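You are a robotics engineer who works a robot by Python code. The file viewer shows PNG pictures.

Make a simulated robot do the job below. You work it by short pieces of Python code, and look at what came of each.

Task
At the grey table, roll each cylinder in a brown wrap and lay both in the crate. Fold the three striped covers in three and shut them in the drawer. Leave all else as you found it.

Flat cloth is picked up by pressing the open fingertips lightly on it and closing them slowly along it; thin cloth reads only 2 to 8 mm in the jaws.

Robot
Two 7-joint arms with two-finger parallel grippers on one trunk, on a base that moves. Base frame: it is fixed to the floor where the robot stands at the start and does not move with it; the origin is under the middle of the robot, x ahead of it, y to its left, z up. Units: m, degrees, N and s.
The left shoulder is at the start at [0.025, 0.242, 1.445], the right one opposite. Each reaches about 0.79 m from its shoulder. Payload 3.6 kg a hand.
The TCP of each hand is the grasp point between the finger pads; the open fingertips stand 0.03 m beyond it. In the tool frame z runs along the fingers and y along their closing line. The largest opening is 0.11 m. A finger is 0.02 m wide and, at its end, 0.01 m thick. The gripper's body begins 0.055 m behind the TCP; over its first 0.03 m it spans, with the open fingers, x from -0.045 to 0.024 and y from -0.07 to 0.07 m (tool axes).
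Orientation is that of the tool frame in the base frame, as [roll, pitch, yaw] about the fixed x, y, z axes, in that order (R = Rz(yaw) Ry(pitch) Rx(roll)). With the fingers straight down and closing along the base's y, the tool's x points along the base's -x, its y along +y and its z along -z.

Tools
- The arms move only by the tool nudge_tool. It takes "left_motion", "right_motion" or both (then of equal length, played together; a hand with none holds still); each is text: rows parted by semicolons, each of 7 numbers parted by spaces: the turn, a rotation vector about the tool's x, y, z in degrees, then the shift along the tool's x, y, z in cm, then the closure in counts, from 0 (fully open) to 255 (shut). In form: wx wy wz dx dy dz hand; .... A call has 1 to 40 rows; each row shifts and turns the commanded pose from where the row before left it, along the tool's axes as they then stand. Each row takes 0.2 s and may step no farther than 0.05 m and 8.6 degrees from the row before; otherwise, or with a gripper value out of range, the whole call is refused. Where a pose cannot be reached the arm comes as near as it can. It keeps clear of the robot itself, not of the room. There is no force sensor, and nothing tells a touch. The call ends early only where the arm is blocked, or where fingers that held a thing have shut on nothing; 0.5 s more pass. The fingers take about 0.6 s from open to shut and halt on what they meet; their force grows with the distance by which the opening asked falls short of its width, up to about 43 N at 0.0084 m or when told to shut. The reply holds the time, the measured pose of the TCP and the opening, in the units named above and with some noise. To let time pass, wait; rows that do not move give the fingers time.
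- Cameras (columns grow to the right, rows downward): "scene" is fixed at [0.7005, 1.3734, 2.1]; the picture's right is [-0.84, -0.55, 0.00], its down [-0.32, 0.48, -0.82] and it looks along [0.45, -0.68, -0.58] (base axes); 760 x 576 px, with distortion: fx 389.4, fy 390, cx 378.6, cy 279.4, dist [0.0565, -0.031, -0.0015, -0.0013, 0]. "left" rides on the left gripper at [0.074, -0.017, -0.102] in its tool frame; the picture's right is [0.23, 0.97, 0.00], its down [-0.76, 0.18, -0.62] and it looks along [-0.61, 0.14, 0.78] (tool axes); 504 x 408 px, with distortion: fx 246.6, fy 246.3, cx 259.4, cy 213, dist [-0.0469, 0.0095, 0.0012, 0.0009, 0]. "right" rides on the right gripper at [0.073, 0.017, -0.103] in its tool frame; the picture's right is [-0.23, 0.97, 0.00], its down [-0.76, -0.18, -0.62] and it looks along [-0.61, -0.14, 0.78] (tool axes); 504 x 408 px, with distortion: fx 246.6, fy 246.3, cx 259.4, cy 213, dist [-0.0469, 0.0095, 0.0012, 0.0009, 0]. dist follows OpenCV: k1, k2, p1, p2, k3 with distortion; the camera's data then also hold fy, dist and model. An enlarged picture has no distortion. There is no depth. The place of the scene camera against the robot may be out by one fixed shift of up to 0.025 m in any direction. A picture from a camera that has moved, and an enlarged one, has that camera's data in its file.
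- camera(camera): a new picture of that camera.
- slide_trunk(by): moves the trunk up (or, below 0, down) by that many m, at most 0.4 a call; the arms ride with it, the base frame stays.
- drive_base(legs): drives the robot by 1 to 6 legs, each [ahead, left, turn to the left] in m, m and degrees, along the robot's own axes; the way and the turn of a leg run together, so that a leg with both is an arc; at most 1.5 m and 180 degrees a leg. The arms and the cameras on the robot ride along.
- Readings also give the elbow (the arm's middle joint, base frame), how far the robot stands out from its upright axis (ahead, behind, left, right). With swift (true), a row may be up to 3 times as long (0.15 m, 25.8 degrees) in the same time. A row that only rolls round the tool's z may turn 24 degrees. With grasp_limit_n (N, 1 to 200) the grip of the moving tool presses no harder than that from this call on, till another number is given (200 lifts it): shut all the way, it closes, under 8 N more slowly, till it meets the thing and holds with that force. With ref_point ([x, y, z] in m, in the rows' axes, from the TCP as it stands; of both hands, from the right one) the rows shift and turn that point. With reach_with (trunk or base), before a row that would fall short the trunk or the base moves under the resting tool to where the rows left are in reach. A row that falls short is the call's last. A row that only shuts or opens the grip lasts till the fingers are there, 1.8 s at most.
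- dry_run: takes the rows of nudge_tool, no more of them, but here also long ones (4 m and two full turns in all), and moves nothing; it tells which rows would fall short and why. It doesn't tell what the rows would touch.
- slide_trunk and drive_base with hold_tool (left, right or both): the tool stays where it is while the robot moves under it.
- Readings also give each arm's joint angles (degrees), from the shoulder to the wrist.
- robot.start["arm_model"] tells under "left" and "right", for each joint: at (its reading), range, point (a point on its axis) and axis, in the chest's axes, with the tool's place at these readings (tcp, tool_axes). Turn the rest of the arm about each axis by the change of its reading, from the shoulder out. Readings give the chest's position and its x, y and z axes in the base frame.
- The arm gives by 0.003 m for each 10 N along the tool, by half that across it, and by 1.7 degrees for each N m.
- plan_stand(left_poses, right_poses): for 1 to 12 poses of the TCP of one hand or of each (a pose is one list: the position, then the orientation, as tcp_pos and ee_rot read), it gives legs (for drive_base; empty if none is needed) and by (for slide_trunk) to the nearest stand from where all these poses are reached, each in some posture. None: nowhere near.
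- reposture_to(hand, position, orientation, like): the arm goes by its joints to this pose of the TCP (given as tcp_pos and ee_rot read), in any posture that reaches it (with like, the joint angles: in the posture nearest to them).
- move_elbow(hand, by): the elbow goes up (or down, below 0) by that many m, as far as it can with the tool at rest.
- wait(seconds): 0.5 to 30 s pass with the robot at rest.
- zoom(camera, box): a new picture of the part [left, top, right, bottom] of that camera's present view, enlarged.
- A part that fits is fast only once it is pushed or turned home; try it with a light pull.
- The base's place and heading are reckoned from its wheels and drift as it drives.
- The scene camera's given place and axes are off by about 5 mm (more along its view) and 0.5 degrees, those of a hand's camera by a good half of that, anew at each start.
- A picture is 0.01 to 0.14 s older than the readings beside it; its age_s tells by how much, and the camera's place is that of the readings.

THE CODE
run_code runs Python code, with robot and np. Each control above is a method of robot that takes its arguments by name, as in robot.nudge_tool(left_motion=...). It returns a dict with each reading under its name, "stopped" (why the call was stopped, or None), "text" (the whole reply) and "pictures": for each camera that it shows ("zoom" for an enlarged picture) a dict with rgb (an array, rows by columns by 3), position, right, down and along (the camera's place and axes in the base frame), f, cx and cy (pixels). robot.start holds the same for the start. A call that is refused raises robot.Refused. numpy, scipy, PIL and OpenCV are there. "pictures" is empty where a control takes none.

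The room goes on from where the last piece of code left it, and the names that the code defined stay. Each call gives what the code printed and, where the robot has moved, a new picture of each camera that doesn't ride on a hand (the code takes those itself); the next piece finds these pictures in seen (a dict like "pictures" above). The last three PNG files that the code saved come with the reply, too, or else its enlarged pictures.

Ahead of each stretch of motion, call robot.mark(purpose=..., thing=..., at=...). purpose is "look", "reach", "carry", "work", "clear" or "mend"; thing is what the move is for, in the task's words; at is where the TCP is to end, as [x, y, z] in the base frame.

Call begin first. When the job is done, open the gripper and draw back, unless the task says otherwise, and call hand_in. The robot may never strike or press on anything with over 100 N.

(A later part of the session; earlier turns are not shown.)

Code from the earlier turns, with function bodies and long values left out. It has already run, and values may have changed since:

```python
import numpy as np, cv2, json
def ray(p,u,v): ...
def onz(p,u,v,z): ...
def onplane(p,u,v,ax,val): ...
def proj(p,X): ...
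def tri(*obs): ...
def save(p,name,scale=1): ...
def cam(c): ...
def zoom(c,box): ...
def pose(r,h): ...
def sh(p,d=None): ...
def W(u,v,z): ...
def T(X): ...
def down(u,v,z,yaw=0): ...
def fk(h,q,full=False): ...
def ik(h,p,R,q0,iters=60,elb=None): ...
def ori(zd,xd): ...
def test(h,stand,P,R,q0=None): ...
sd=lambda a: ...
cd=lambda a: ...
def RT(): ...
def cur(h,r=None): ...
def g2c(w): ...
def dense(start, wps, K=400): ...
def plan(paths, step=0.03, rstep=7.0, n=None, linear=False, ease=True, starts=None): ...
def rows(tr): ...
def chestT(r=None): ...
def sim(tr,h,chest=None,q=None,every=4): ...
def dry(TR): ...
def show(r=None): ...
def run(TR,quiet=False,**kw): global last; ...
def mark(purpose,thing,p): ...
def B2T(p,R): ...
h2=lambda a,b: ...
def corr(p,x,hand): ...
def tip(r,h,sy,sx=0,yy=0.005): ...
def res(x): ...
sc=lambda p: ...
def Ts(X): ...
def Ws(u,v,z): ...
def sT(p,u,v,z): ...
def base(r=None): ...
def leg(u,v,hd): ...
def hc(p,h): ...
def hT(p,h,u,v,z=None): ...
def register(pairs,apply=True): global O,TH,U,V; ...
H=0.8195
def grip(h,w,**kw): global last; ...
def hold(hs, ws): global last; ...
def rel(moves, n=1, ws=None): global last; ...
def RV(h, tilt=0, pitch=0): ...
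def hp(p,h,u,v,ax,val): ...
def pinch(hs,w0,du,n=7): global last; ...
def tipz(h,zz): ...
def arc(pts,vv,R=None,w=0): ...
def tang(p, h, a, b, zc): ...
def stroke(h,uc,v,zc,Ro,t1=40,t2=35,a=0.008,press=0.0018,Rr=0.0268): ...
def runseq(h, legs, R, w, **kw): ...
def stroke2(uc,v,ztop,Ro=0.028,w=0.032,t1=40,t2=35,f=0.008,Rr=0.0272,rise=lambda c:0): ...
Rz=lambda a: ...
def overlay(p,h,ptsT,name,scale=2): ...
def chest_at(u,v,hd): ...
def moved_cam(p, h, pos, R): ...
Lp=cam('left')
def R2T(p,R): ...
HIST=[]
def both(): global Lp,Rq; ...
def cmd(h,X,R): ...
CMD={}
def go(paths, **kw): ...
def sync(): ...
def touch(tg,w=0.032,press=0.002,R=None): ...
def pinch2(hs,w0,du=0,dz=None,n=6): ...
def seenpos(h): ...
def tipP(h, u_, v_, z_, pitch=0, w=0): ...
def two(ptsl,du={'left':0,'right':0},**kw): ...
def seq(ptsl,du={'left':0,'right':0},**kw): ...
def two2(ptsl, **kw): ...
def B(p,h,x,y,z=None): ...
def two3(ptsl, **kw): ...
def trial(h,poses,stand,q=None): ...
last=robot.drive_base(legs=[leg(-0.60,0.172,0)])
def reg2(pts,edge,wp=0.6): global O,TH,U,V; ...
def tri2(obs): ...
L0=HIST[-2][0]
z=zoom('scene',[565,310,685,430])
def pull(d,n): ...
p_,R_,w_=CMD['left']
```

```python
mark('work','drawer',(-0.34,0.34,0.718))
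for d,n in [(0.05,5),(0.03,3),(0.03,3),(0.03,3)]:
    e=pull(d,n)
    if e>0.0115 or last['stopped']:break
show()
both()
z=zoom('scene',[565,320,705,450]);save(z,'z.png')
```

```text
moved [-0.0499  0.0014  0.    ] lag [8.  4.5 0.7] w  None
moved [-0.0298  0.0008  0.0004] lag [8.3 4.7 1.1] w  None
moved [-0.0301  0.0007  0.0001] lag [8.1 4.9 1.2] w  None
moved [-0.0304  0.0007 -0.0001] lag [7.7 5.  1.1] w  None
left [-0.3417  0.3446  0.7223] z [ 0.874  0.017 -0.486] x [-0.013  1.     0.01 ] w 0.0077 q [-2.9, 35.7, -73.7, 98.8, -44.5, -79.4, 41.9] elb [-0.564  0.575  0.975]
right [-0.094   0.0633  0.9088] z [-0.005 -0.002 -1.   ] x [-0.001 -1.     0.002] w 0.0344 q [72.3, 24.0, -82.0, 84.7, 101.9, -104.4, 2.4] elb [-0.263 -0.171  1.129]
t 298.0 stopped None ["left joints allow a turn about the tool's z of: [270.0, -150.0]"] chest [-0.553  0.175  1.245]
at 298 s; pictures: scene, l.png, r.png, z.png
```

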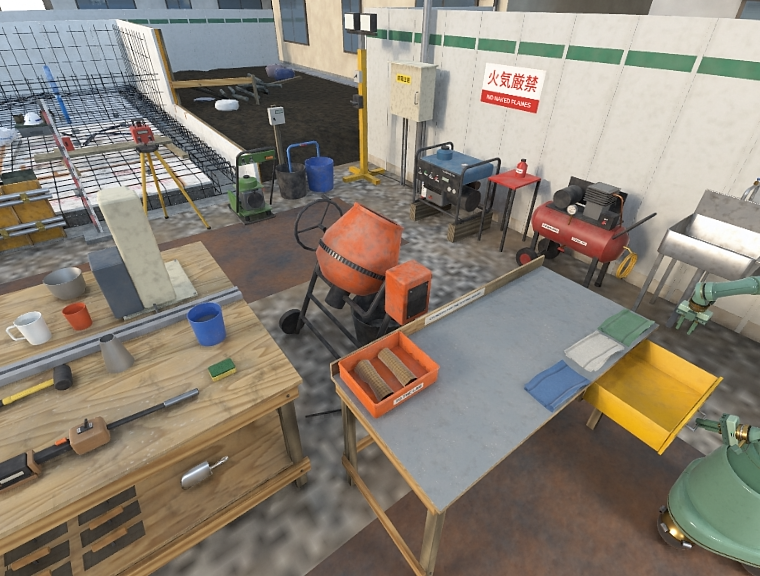

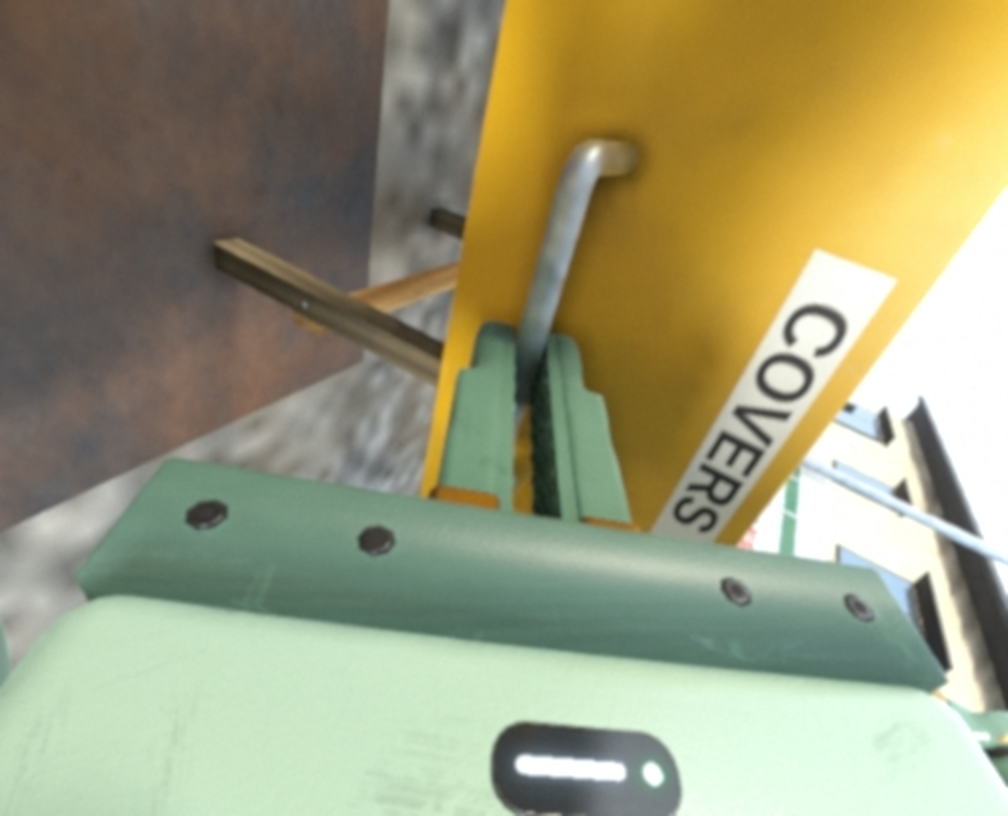

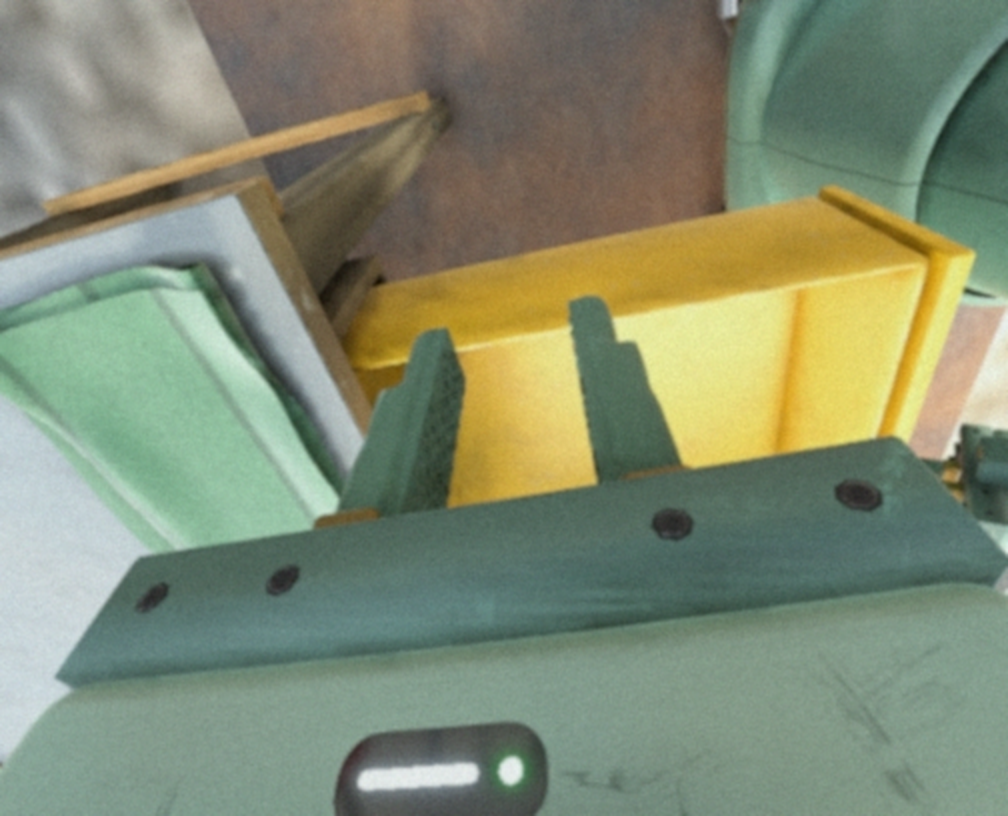

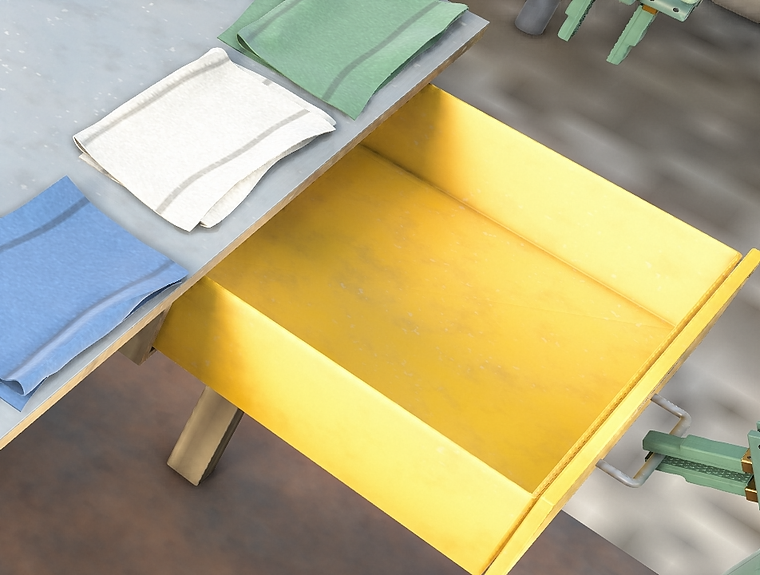

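```python
def tri3(obs):
    A=np.zeros((3,3));b=np.zeros(3)
    for o,d in obs:
        d=d/np.linalg.norm(d);M=np.eye(3)-np.outer(d,d);A+=M;b+=M@o
    X=np.linalg.solve(A,b);return X,[round(float(np.linalg.norm(np.cross(X-o,d/np.linalg.norm(d))))*1000,1) for o,d in obs]
def rS(p_,x,y): a=sT(p_,x,y,1.0);b=sT(p_,x,y,0.5);return a,b-a
def rH(p_,h,x,y):
    o,d=ray(hc(p_,h),*h2(x,y));return T(o),RT().T@d
print('right wall top front',tri3([rS(z,741,256),rH(Rq,'r',925,265)]))
print('front top right',tri3([rS(z,752,250),rH(Rq,'r',957,252)]))
print('table corner',tri3([rS(z,489,22),rH(Rq,'r',236,197)]))
for zz in (0.775,0.78,0.785):print(zz,'L',sT(z,531,497,zz).round(3),sT(z,207,277,zz).round(3),'R',sT(z,741,256,zz).round(3),sT(z,431,86,zz).round(3),hT(Rq,'r',*h2(925,265),zz).round(3),hT(Rq,'r',*h2(462,350),zz).round(3))
for zz in (0.665,0.67,0.675,0.68,0.685):print(zz,sT(z,675,327,zz).round(3),sT(z,360,143,zz).round(3),hT(Rq,'r',*h2(800,290),zz).round(3),hT(Rq,'r',*h2(779,450),zz).round(3))
```

```text
right wall top front (array([-0.2879,  0.1207,  0.7812]), [2.3, 2.3])
front top right (array([-0.2931,  0.113 ,  0.7892]), [0.5, 0.5])
table corner (array([0.0012, 0.013 , 0.8176]), [0.3, 0.3])
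0.775 L [-0.288  0.558  0.775] [0.002 0.555 0.775] R [-0.289  0.11   0.775] [0.002 0.109 0.775] [-0.29   0.124  0.775] [-0.05   0.118  0.775]
0.78 L [-0.288  0.563  0.78 ] [0.001 0.56  0.78 ] R [-0.29   0.117  0.78 ] [0.    0.116 0.78 ] [-0.286  0.122  0.78 ] [-0.051  0.115  0.78 ]
0.785 L [-0.288  0.569  0.785] [-0.     0.566  0.785] R [-0.29   0.124  0.785] [-0.001  0.123  0.785] [-0.282  0.119  0.785] [-0.053  0.113  0.785]
0.665 [-0.281  0.116  0.665] [0.034 0.115 0.665] [-0.283  0.185  0.665] [-0.282  0.348  0.665]
0.67 [-0.281  0.122  0.67 ] [0.033 0.121 0.67 ] [-0.281  0.182  0.67 ] [-0.279  0.343  0.67 ]
0.675 [-0.281  0.129  0.675] [0.032 0.128 0.675] [-0.278  0.179  0.675] [-0.277  0.338  0.675]
0.68 [-0.282  0.135  0.68 ] [0.03  0.134 0.68 ] [-0.276  0.176  0.68 ] [-0.274  0.333  0.68 ]
0.685 [-0.282  0.142  0.685] [0.029 0.141 0.685] [-0.273  0.174  0.685] [-0.272  0.328  0.685]
at 298 s; pictures: none, as the robot has not moved
```

```python
def upP(h,uc,v_,zc,pitch,w): return tipP(h,uc-w/2*cd(pitch),v_,zc-w/2*sd(pitch),pitch,w)
def loP(h,uc,v_,zc,pitch,w): return tipP(h,uc+w/2*cd(pitch),v_,zc+w/2*sd(pitch),pitch,w)
mark('clear','drawer',(-0.36,0.345,0.74))
p_,R_=cur('left');R0_=CMD['left'][1]
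go({'left':[(p_+[0.002,0,0.0005],R0_,0.004)]},n=1,ease=False,quiet=True,check=False,grasp_limit_n=200)
go({'left':[(p_+[0.002,0,0.0005],R0_,0.03)]},n=1,ease=False,quiet=True,check=False)
VV={'left':0.255,'right':0.062}
PL=[tipP('left',-0.345,0.348,-0.098,58,0.032),tipP('left',-0.345,0.345,-0.03,48,0.04),tipP('left',-0.29,0.33,0.035,45,0.055),upP('left',-0.04,0.265,0.05,52,0.075),upP('left',0.035,0.255,0.03,55,0.075)]
c0=CMD['right']
PR=[c0,c0,tipP('right',-0.085,0.062,0.055,12,0.045),upP('right',-0.01,0.062,0.05,48,0.075),upP('right',0.035,0.062,0.03,55,0.075)]
mark('reach','green striped cover',(-0.01,0.16,H+0.02))
go({'left':PL,'right':PR},step=0.03)
both()
```

```text
NOT RUN left hand would fall short: row 7 (row 7: the arm would meet the robot's body; short by 0.021 m and 1.0 degrees; another posture of the arm reaches the last pose; with reach_with the robot looks for a place from which the rows are in reach)
at 299 s; pictures: scene, l.png, r.png
```

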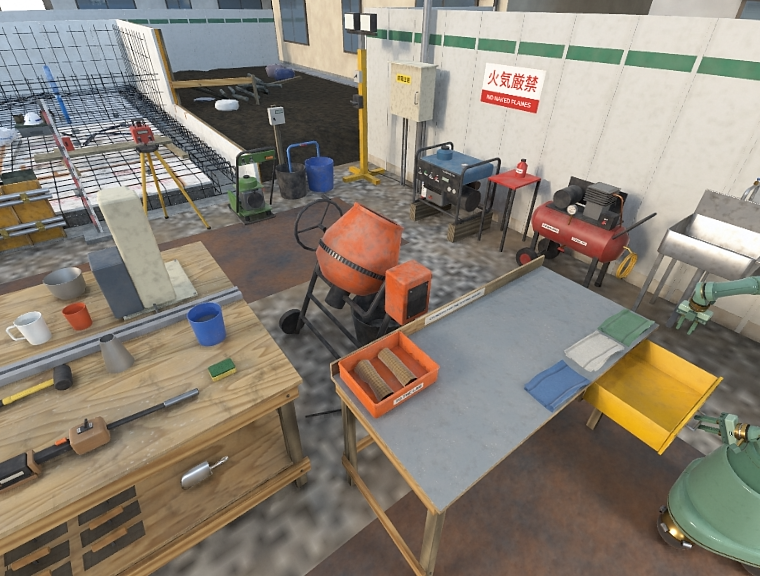

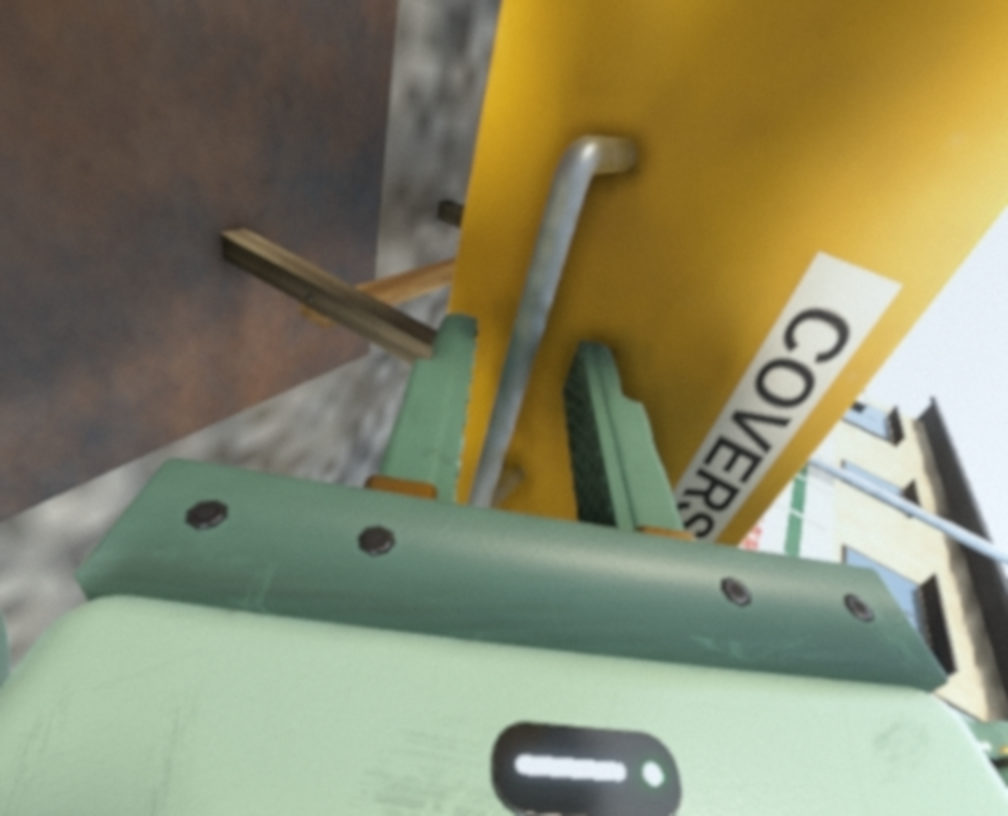

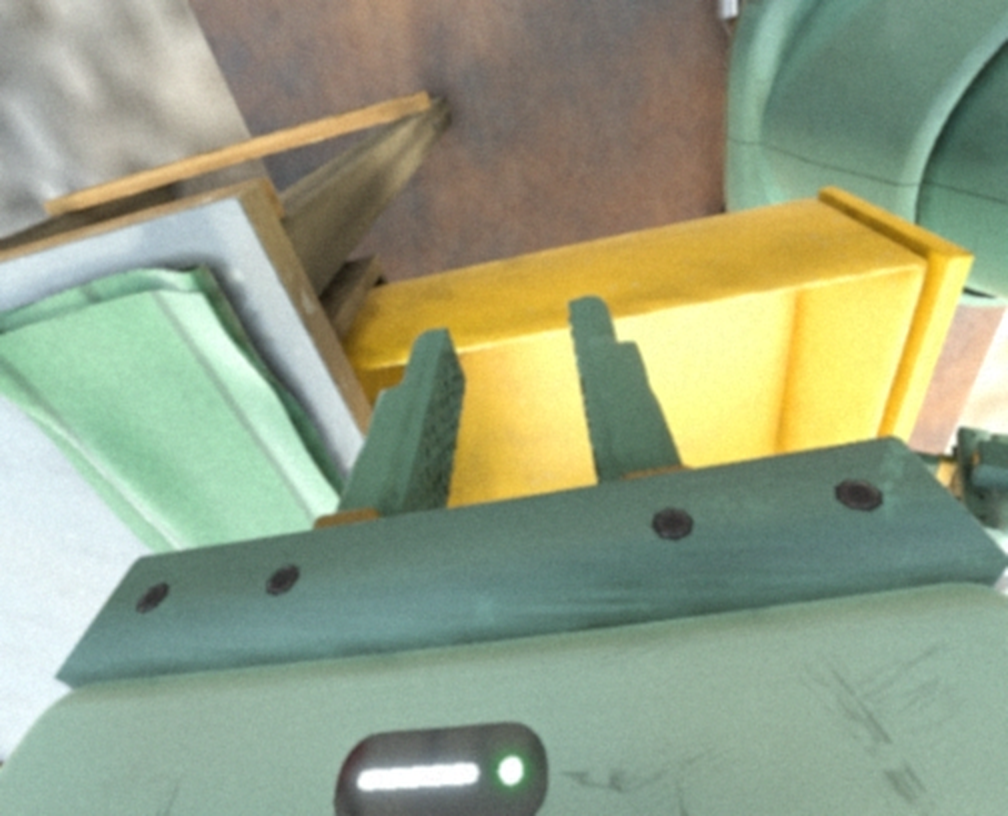

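```python
PL=[tipP('left',-0.345,0.352,-0.098,56,0.032),tipP('left',-0.340,0.385,-0.035,42,0.036),tipP('left',-0.29,0.39,0.03,35,0.05),upP('left',-0.06,0.28,0.05,50,0.075),upP('left',0.035,0.255,0.03,55,0.075)]
r=go({'left':PL,'right':PR},step=0.03)
both()
```

```text
left err mm [ 2.  -0.9 -0.7] deg [-0.   0.3  0.2]
right err mm [ 2.1 -0.1 -1.8] deg [-0.1  0.1 -0.2]
left [-0.0067  0.2507  0.8402] z [ 0.816  0.002 -0.578] x [-0.003  1.     0.   ] w 0.0732 q [41.0, 15.1, -63.9, 79.0, 5.4, -68.3, 0.7] elb [-0.344  0.47   0.999]
right [-0.0103  0.0595  0.8316] z [ 0.818 -0.004 -0.575] x [-0.004 -1.     0.002] w 0.0753 q [56.5, 23.4, -90.1, 81.1, 13.7, -67.8, 21.0] elb [-0.306 -0.167  1.055]
t 304.3 stopped None ["left joints allow a turn about the tool's z of: [230.0, -120.0]", "right joints allow a turn about the tool's z of: [210.0, -240.0]"] chest [-0.554  0.174  1.245]
at 304 s; pictures: scene, l.png, r.png
```

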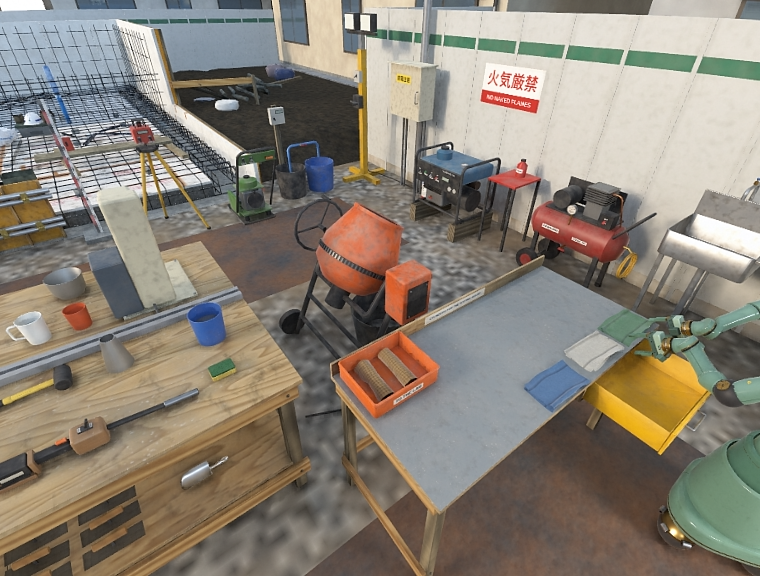

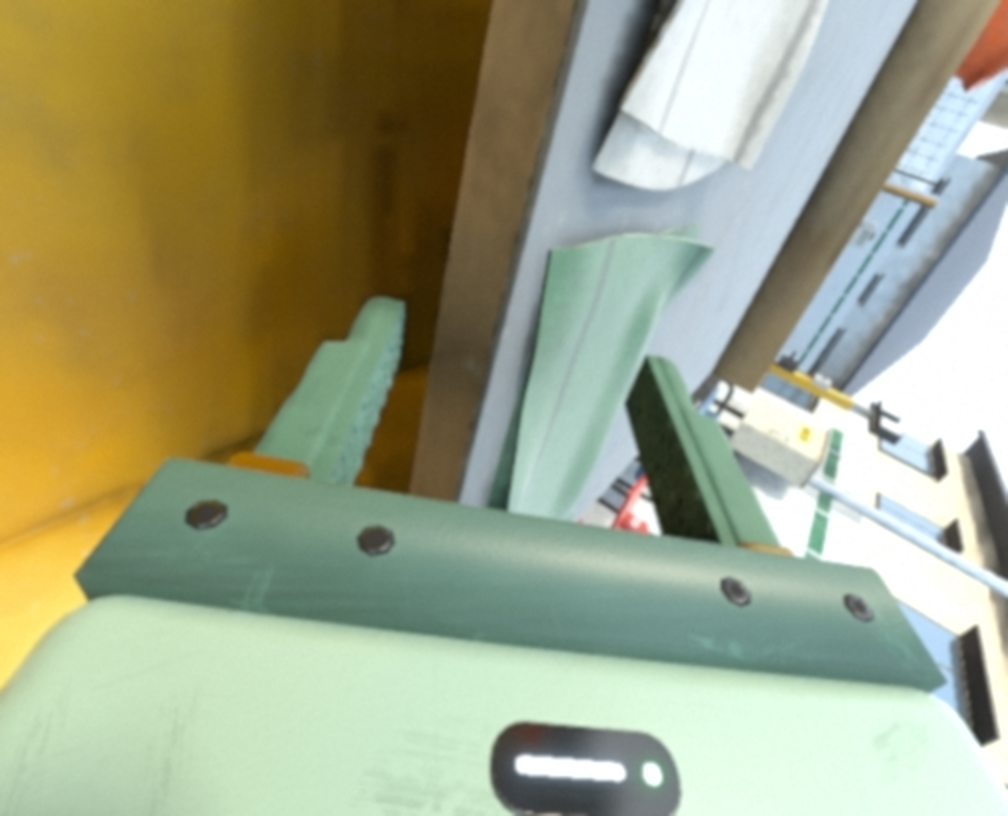

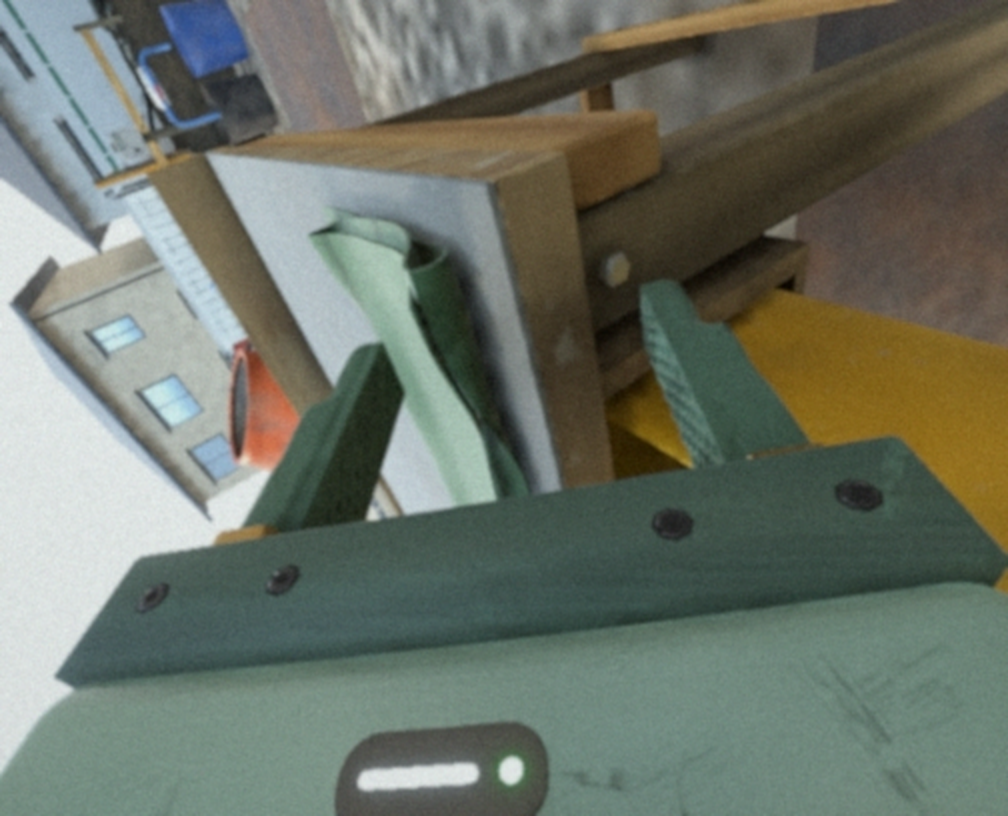

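```python
La,Ra,_=[x for x in HIST if abs(x[2]['left_width']-0.0341)<0.0005][-1]
print('L top corner',tri3([rH(La,'l',795,276),rH(Lp,'l',552,249)]))
print('white fold NR',tri3([rH(La,'l',846,232),rH(Lp,'l',593,169)]),'top NR',tri3([rH(La,'l',865,191),rH(Lp,'l',620,108)]))
print('R corner table',tri3([rH(Ra,'r',233,197),rH(Rq,'r',495,183)]))
print('R top corner',tri3([rH(Ra,'r',199,291),rH(Rq,'r',403,266)]),'fold',tri3([rH(Ra,'r',203,265),rH(Rq,'r',441,252)]))
for zz in (0.8195,0.8215):print('edge',zz,hT(Lp,'l',*h2(579,3),zz).round(3),hT(Lp,'l',*h2(460,497),zz).round(3),hT(Rq,'r',*h2(490,186),zz).round(3),hT(Rq,'r',*h2(554,488),zz).round(3))
for h in VV:
    p_,R_=cur(h);tc=seenpos(h)+0.03*R_[:,2];n_=np.array([cd(55),0,sd(55)]);w_=last[h+'_width'];print(h,'upper',(tc+w_/2*n_).round(4),'lower',(tc-w_/2*n_).round(4))
zl=zoom('left',[220,90,380,260]);zr=zoom('right',[140,70,300,255]);save(zl,'zl.png',2);save(zr,'zr.png',2)
```

```text
L top corner (array([0.0133, 0.2872, 0.819 ]), [1.7, 1.7])
white fold NR (array([0.0222, 0.3073, 0.8196]), [1.2, 1.2]) top NR (array([0.0167, 0.3221, 0.8244]), [0.8, 0.8])
R corner table (array([0.0025, 0.0131, 0.8149]), [0.8, 0.8])
R top corner (array([0.0241, 0.0334, 0.8355]), [4.1, 4.1]) fold (array([0.0236, 0.0304, 0.8242]), [0.6, 0.6])
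edge 0.8195 [-0.003  0.337  0.82 ] [-0.004  0.207  0.82 ] [-0.003  0.013  0.82 ] [0.005 0.114 0.82 ]
edge 0.8215 [-0.006  0.337  0.822] [-0.007  0.211  0.822] [-0.007  0.012  0.822] [0.001 0.11  0.822]
left upper [0.0364 0.2542 0.8495] lower [-0.0056  0.2542  0.7895]
right upper [0.0372 0.0618 0.8471] lower [-0.006   0.0618  0.7854]
at 304 s; pictures: zl.png, zr.png
```

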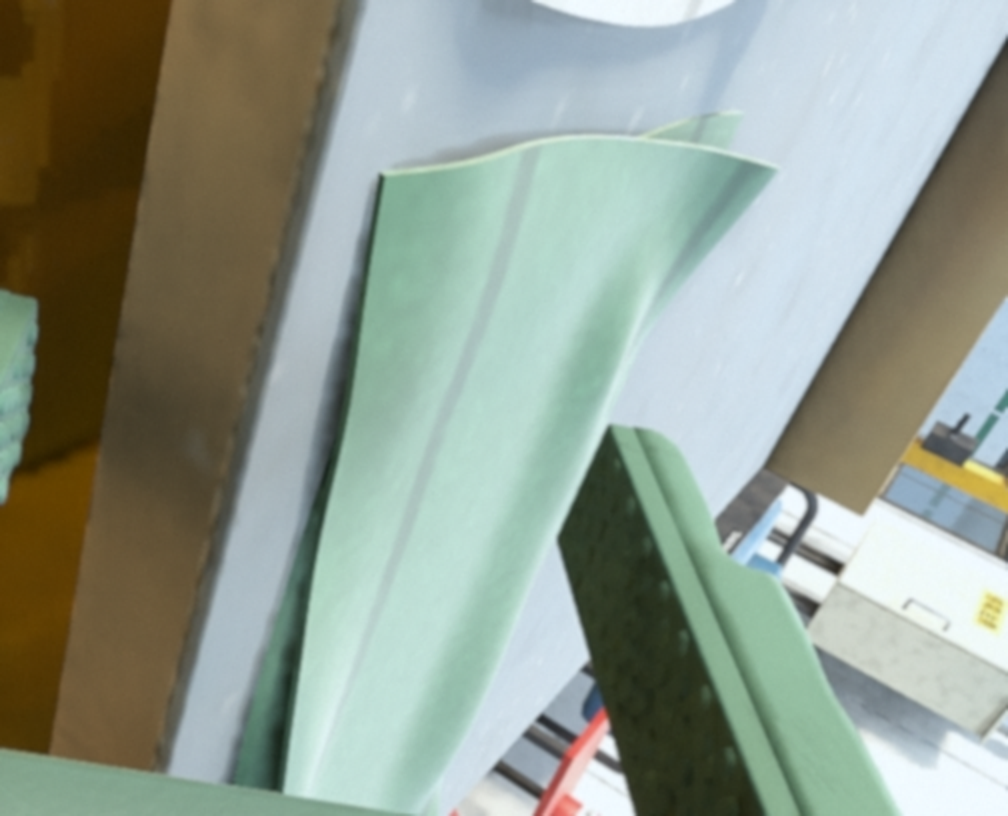

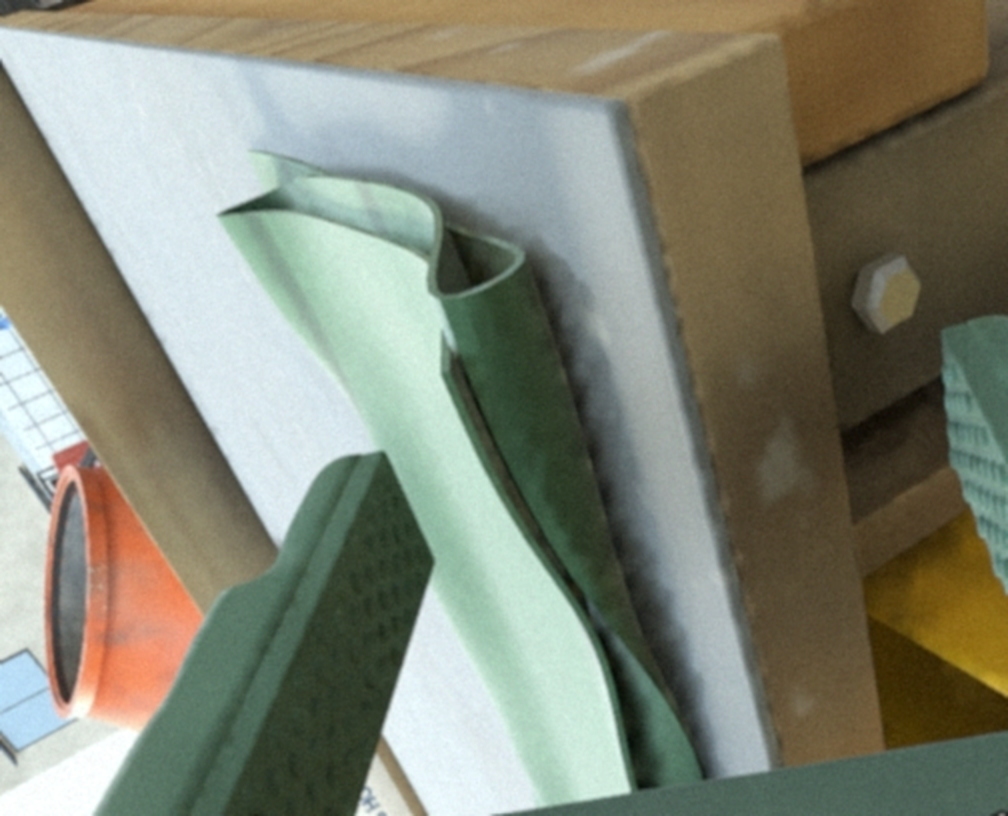

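```python
mark('reach','green striped cover',(0.005,0.16,H-0.012))
go({'left':[upP('left',0.053,0.255,0.014,50,0.088),upP('left',0.055,0.255,0.0,50,0.088)],'right':[upP('right',0.058,0.062,0.016,50,0.088),upP('right',0.060,0.062,0.001,50,0.088)]},step=0.008)
both()
```

```text
left err mm [ 1.4 -0.2  0.3] deg [-0.1 -0.2  0.2]
right err mm [ 1.5 -0.5  2.9] deg [-0.2 -0.7  0.1]
left [0.0078 0.2514 0.8101] z [ 0.768  0.001 -0.64 ] x [-0.003  1.    -0.002] w 0.0877 q [43.6, 11.9, -64.7, 68.3, 8.8, -61.9, -2.8] elb [-0.332  0.453  1.006]
right [0.0088 0.0591 0.8065] z [ 0.774 -0.001 -0.633] x [ 0.001 -1.     0.003] w 0.0877 q [58.6, 19.2, -92.5, 70.1, 17.6, -59.2, 16.6] elb [-0.295 -0.145  1.059]
t 306.1 stopped None ["left joints allow a turn about the tool's z of: [230.0, -130.0]", "right joints allow a turn about the tool's z of: [210.0, -230.0]"] chest [-0.555  0.174  1.246]
at 306 s; pictures: scene, l.png, r.png
```

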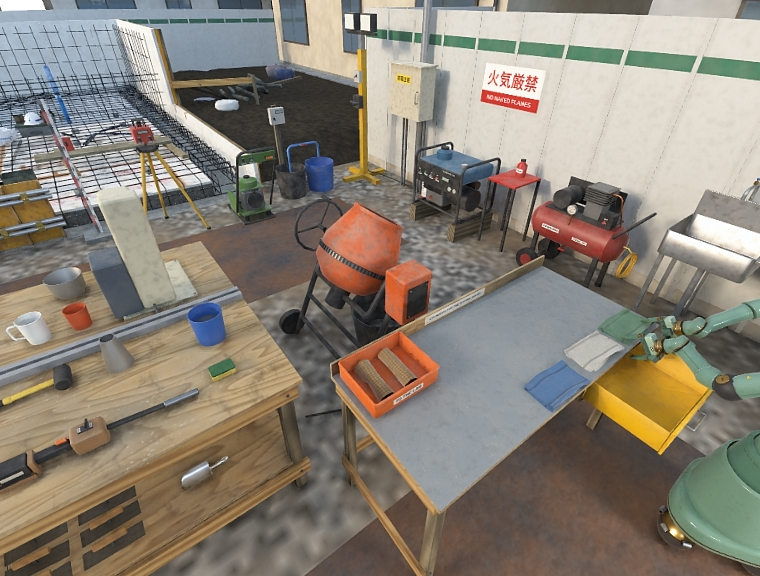

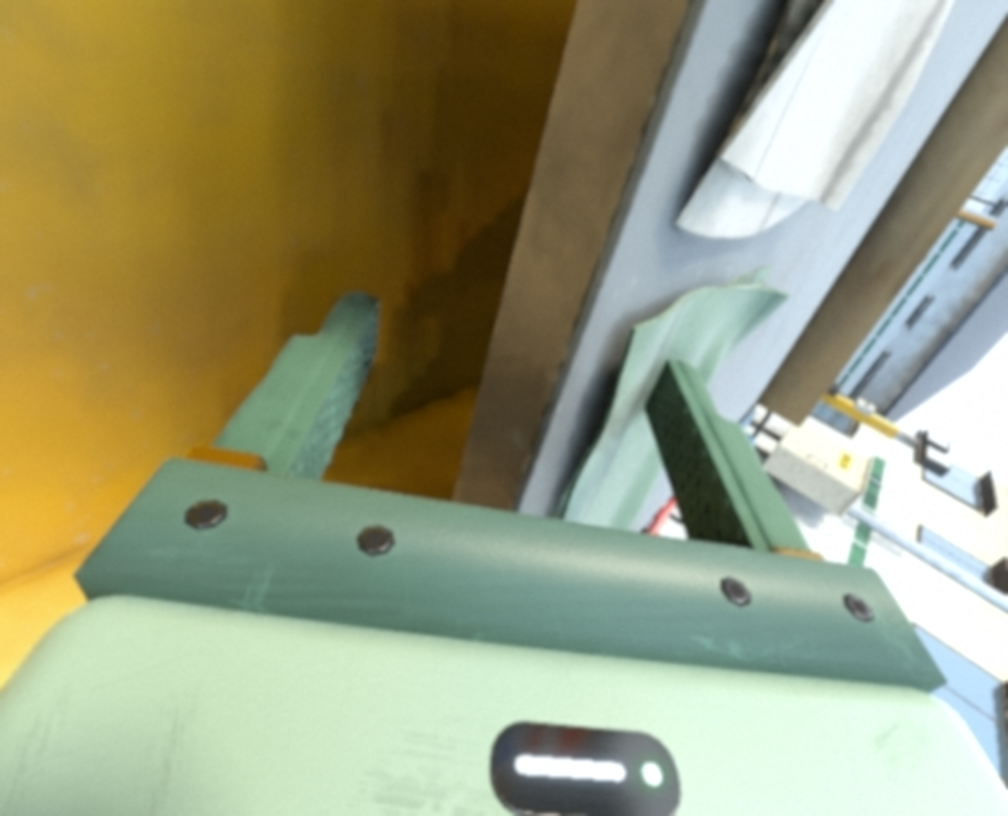

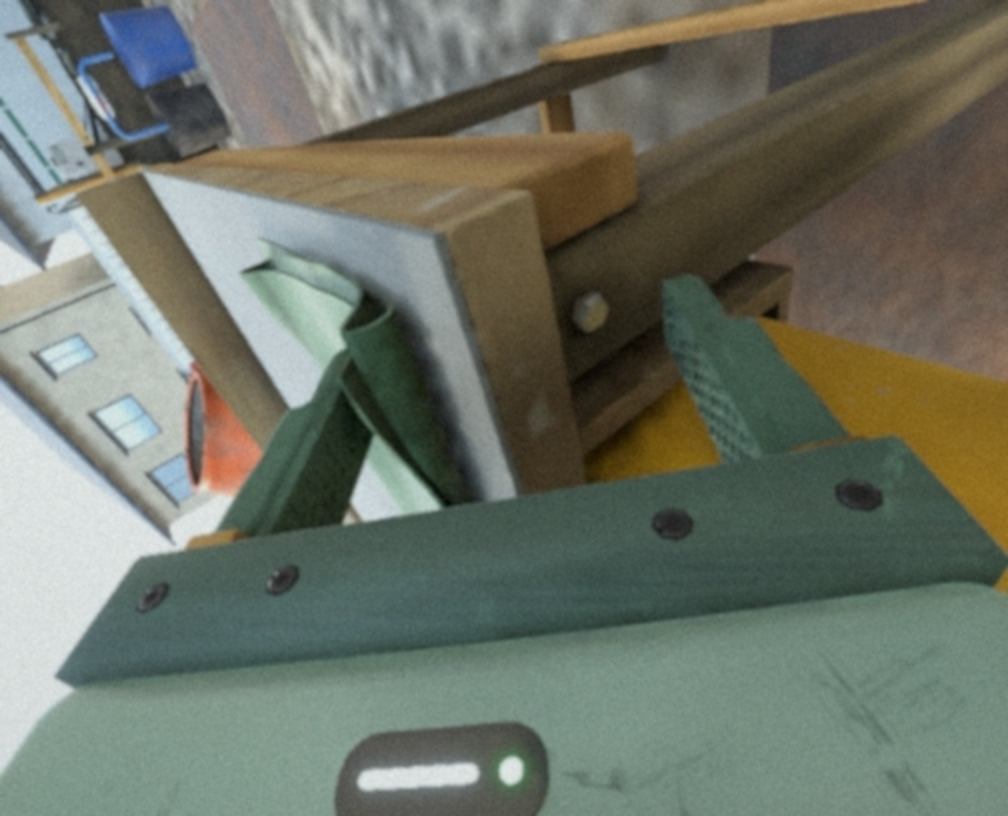

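```python
mark('work','green striped cover',(-0.035,0.16,H-0.012))
go({'left':[upP('left',0.053,0.255,-0.001,50,0.088),upP('left',0.014,0.255,-0.001,50,0.088)],'right':[upP('right',0.058,0.062,0.003,50,0.088),upP('right',0.015,0.062,0.003,50,0.088)]},step=0.008)
both()
z=zoom('scene',[585,295,685,385]);save(z,'z.png')
```

```text
left err mm [ 2.6 -1.   1.8] deg [-0.2 -0.6  0.2]
right err mm [1.9 0.2 1.5] deg [-0.2 -0.5  0.2]
left [-0.032   0.2506  0.8106] z [ 0.773 -0.    -0.635] x [-0.003  1.    -0.003] w 0.0877 q [37.8, 15.1, -63.8, 79.2, 6.8, -68.6, 0.1] elb [-0.358  0.471  0.989]
right [-0.0358  0.0598  0.8071] z [ 0.772 -0.    -0.636] x [ 0.003 -1.     0.003] w 0.0877 q [54.6, 23.9, -91.0, 82.1, 16.2, -68.0, 20.3] elb [-0.314 -0.169  1.048]
t 307.9 stopped None ["left joints allow a turn about the tool's z of: [230.0, -120.0]", "right joints allow a turn about the tool's z of: [210.0, -230.0]"] chest [-0.555  0.174  1.245]
at 308 s; pictures: scene, l.png, r.png, z.png
```

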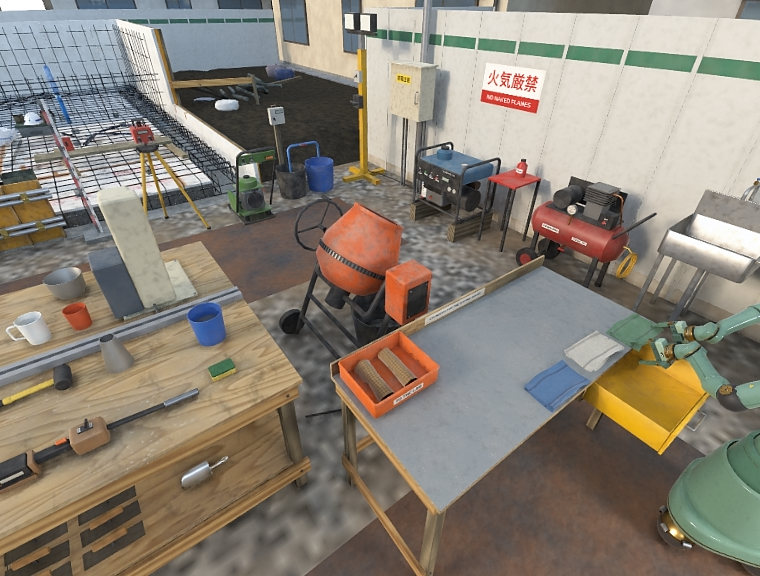

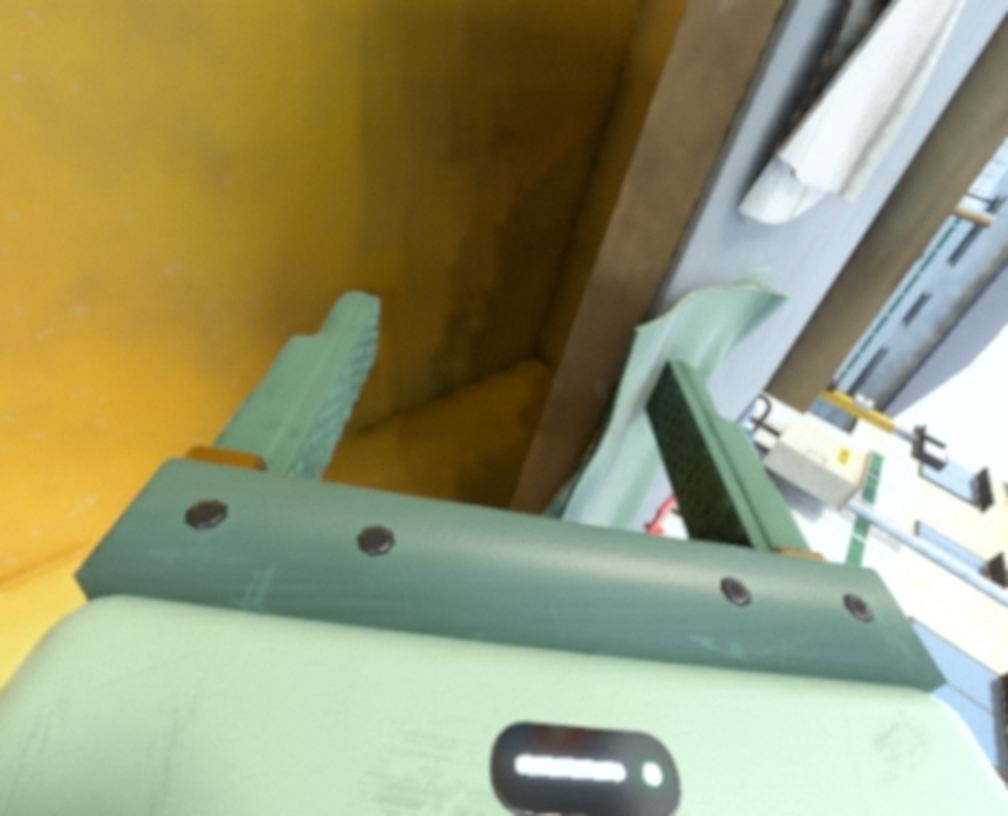

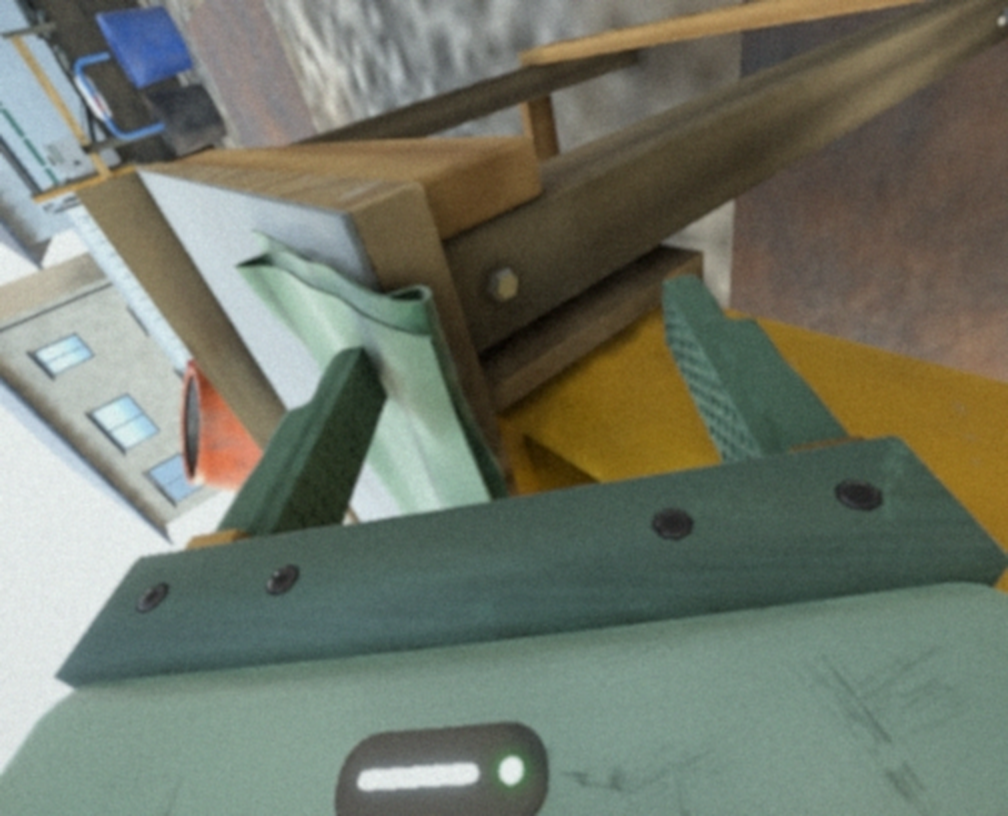

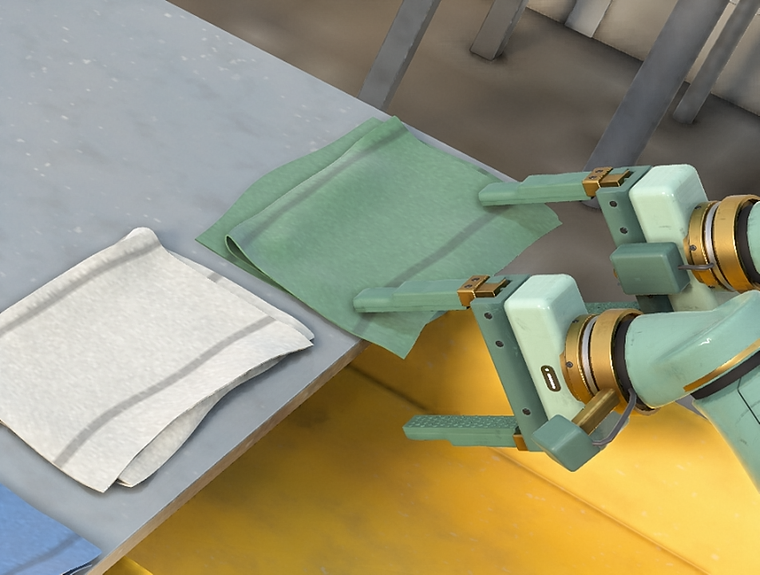

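```python
def edge_grip(ue,zc):
    # ue: table edge per hand; zc: contact height per hand
    P={h:[upP(h,ue[h]+0.008,VV[h],zc[h],62,0.032)] for h in VV}
    go(P,n=6,ease=False,quiet=True)
    TR={h:[CMD[h],loP(h,ue[h]-0.005,VV[h],zc[h]-0.017,62,0.024),loP(h,ue[h]-0.005,VV[h],zc[h]-0.006,62,0.016),loP(h,ue[h]-0.004,VV[h],zc[h]+0.003,62,0.0),loP(h,ue[h]-0.004,VV[h],zc[h]+0.004,62,0.0)] for h in VV}
    run(TR)
    for h in TR:CMD[h]=TR[h][-1]
mark('reach','green striped cover',(-0.03,0.16,H+0.02))
edge_grip({'left':-0.002,'right':0.001},{'left':-0.001,'right':0.003})
both()
z=zoom('scene',[585,295,685,385]);save(z,'z.png')
```

```text
left err mm [ 1.5 -1.2  1.1] deg [-0.1 -0.4 -0.1]
right err mm [ 1.3  0.2 -0.7] deg [-0.  -0.2 -0.2]
left [-0.0291  0.2504  0.8429] z [ 0.886 -0.003 -0.463] x [ 0.002  1.    -0.002] w 0.0034 q [36.3, 17.0, -65.1, 83.7, -7.6, -68.1, 8.0] elb [-0.366  0.48   0.985]
right [-0.0292  0.0598  0.8372] z [ 0.885 -0.004 -0.466] x [-0.004 -1.     0.   ] w 0.004 q [52.8, 24.9, -90.2, 85.4, 2.7, -72.3, 28.7] elb [-0.321 -0.175  1.041]
t 310.9 stopped None ["left joints allow a turn about the tool's z of: [240.0, -130.0]", "right joints allow a turn about the tool's z of: [210.0, -240.0]"] chest [-0.554  0.174  1.244]
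at 311 s; pictures: scene, l.png, r.png, z.png
```

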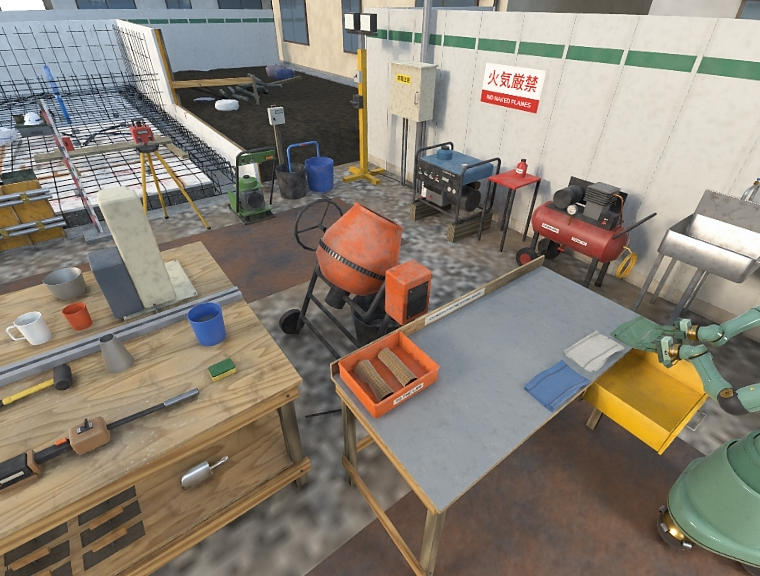

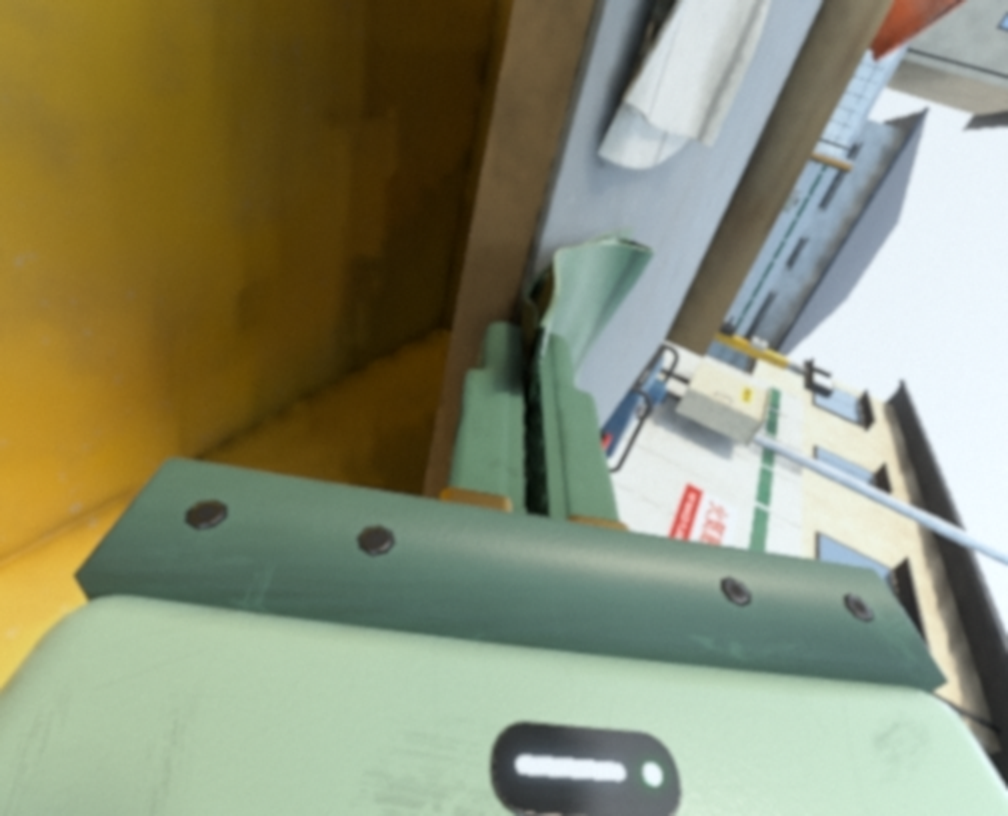

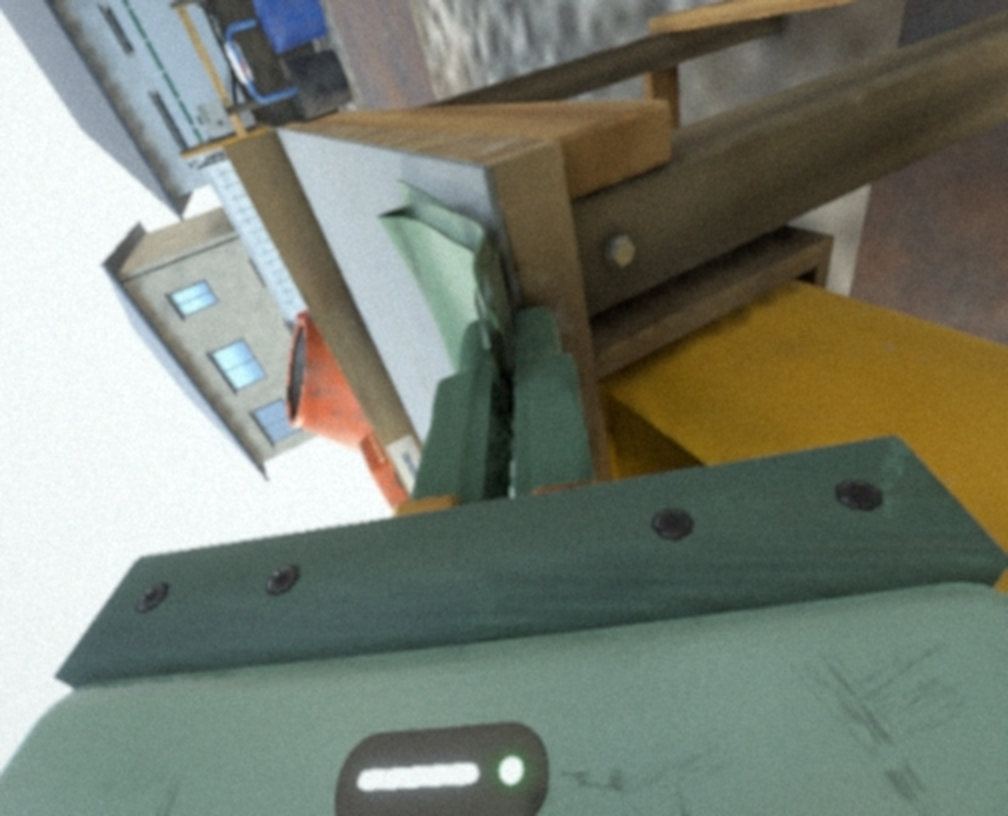

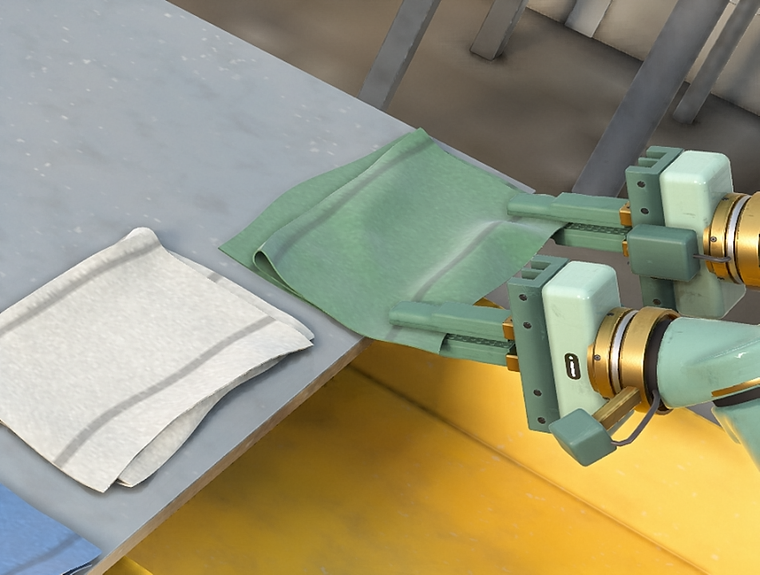

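```python
mark('carry','green striped cover',(-0.15,0.33,0.71))
two3([(0.0,0.05,55,0,0.002,0,0.0),(0.0,0.115,45,0,0.001,0,0.0),(-0.02,0.135,40,0,0,0,0.05),(-0.045,0.09,38,0,0,0,0.15),(-0.042,0.0,38,0,0,0,0.172)],step=0.022)
both()
z=zoom('scene',[585,310,705,420]);save(z,'z.png')
```

```text
left err mm [ 1.9 -0.7 -0.4] deg [ 0.   0.1 -0. ]
right err mm [ 1.5  0.2 -1.2] deg [-0.2  0.2 -0. ]
left [-0.0553  0.4229  0.8469] z [ 0.614 -0.    -0.789] x [0.001 1.    0.   ] w 0.0034 q [28.4, 36.9, -41.7, 98.6, 37.3, -73.8, -25.2] elb [-0.411  0.586  1.01 ]
right [-0.0607  0.2318  0.8398] z [ 0.613 -0.003 -0.79 ] x [-0.001 -1.     0.003] w 0.004 q [61.2, -2.4, -91.2, 67.5, 42.8, -83.5, 18.5] elb [-0.281 -0.027  1.066]
t 315.8 stopped None ["left joints allow a turn about the tool's z of: [210.0, -160.0]", "right joints allow a turn about the tool's z of: [160.0, -210.0]"] chest [-0.554  0.174  1.245]
at 316 s; pictures: scene, l.png, r.png, z.png
```

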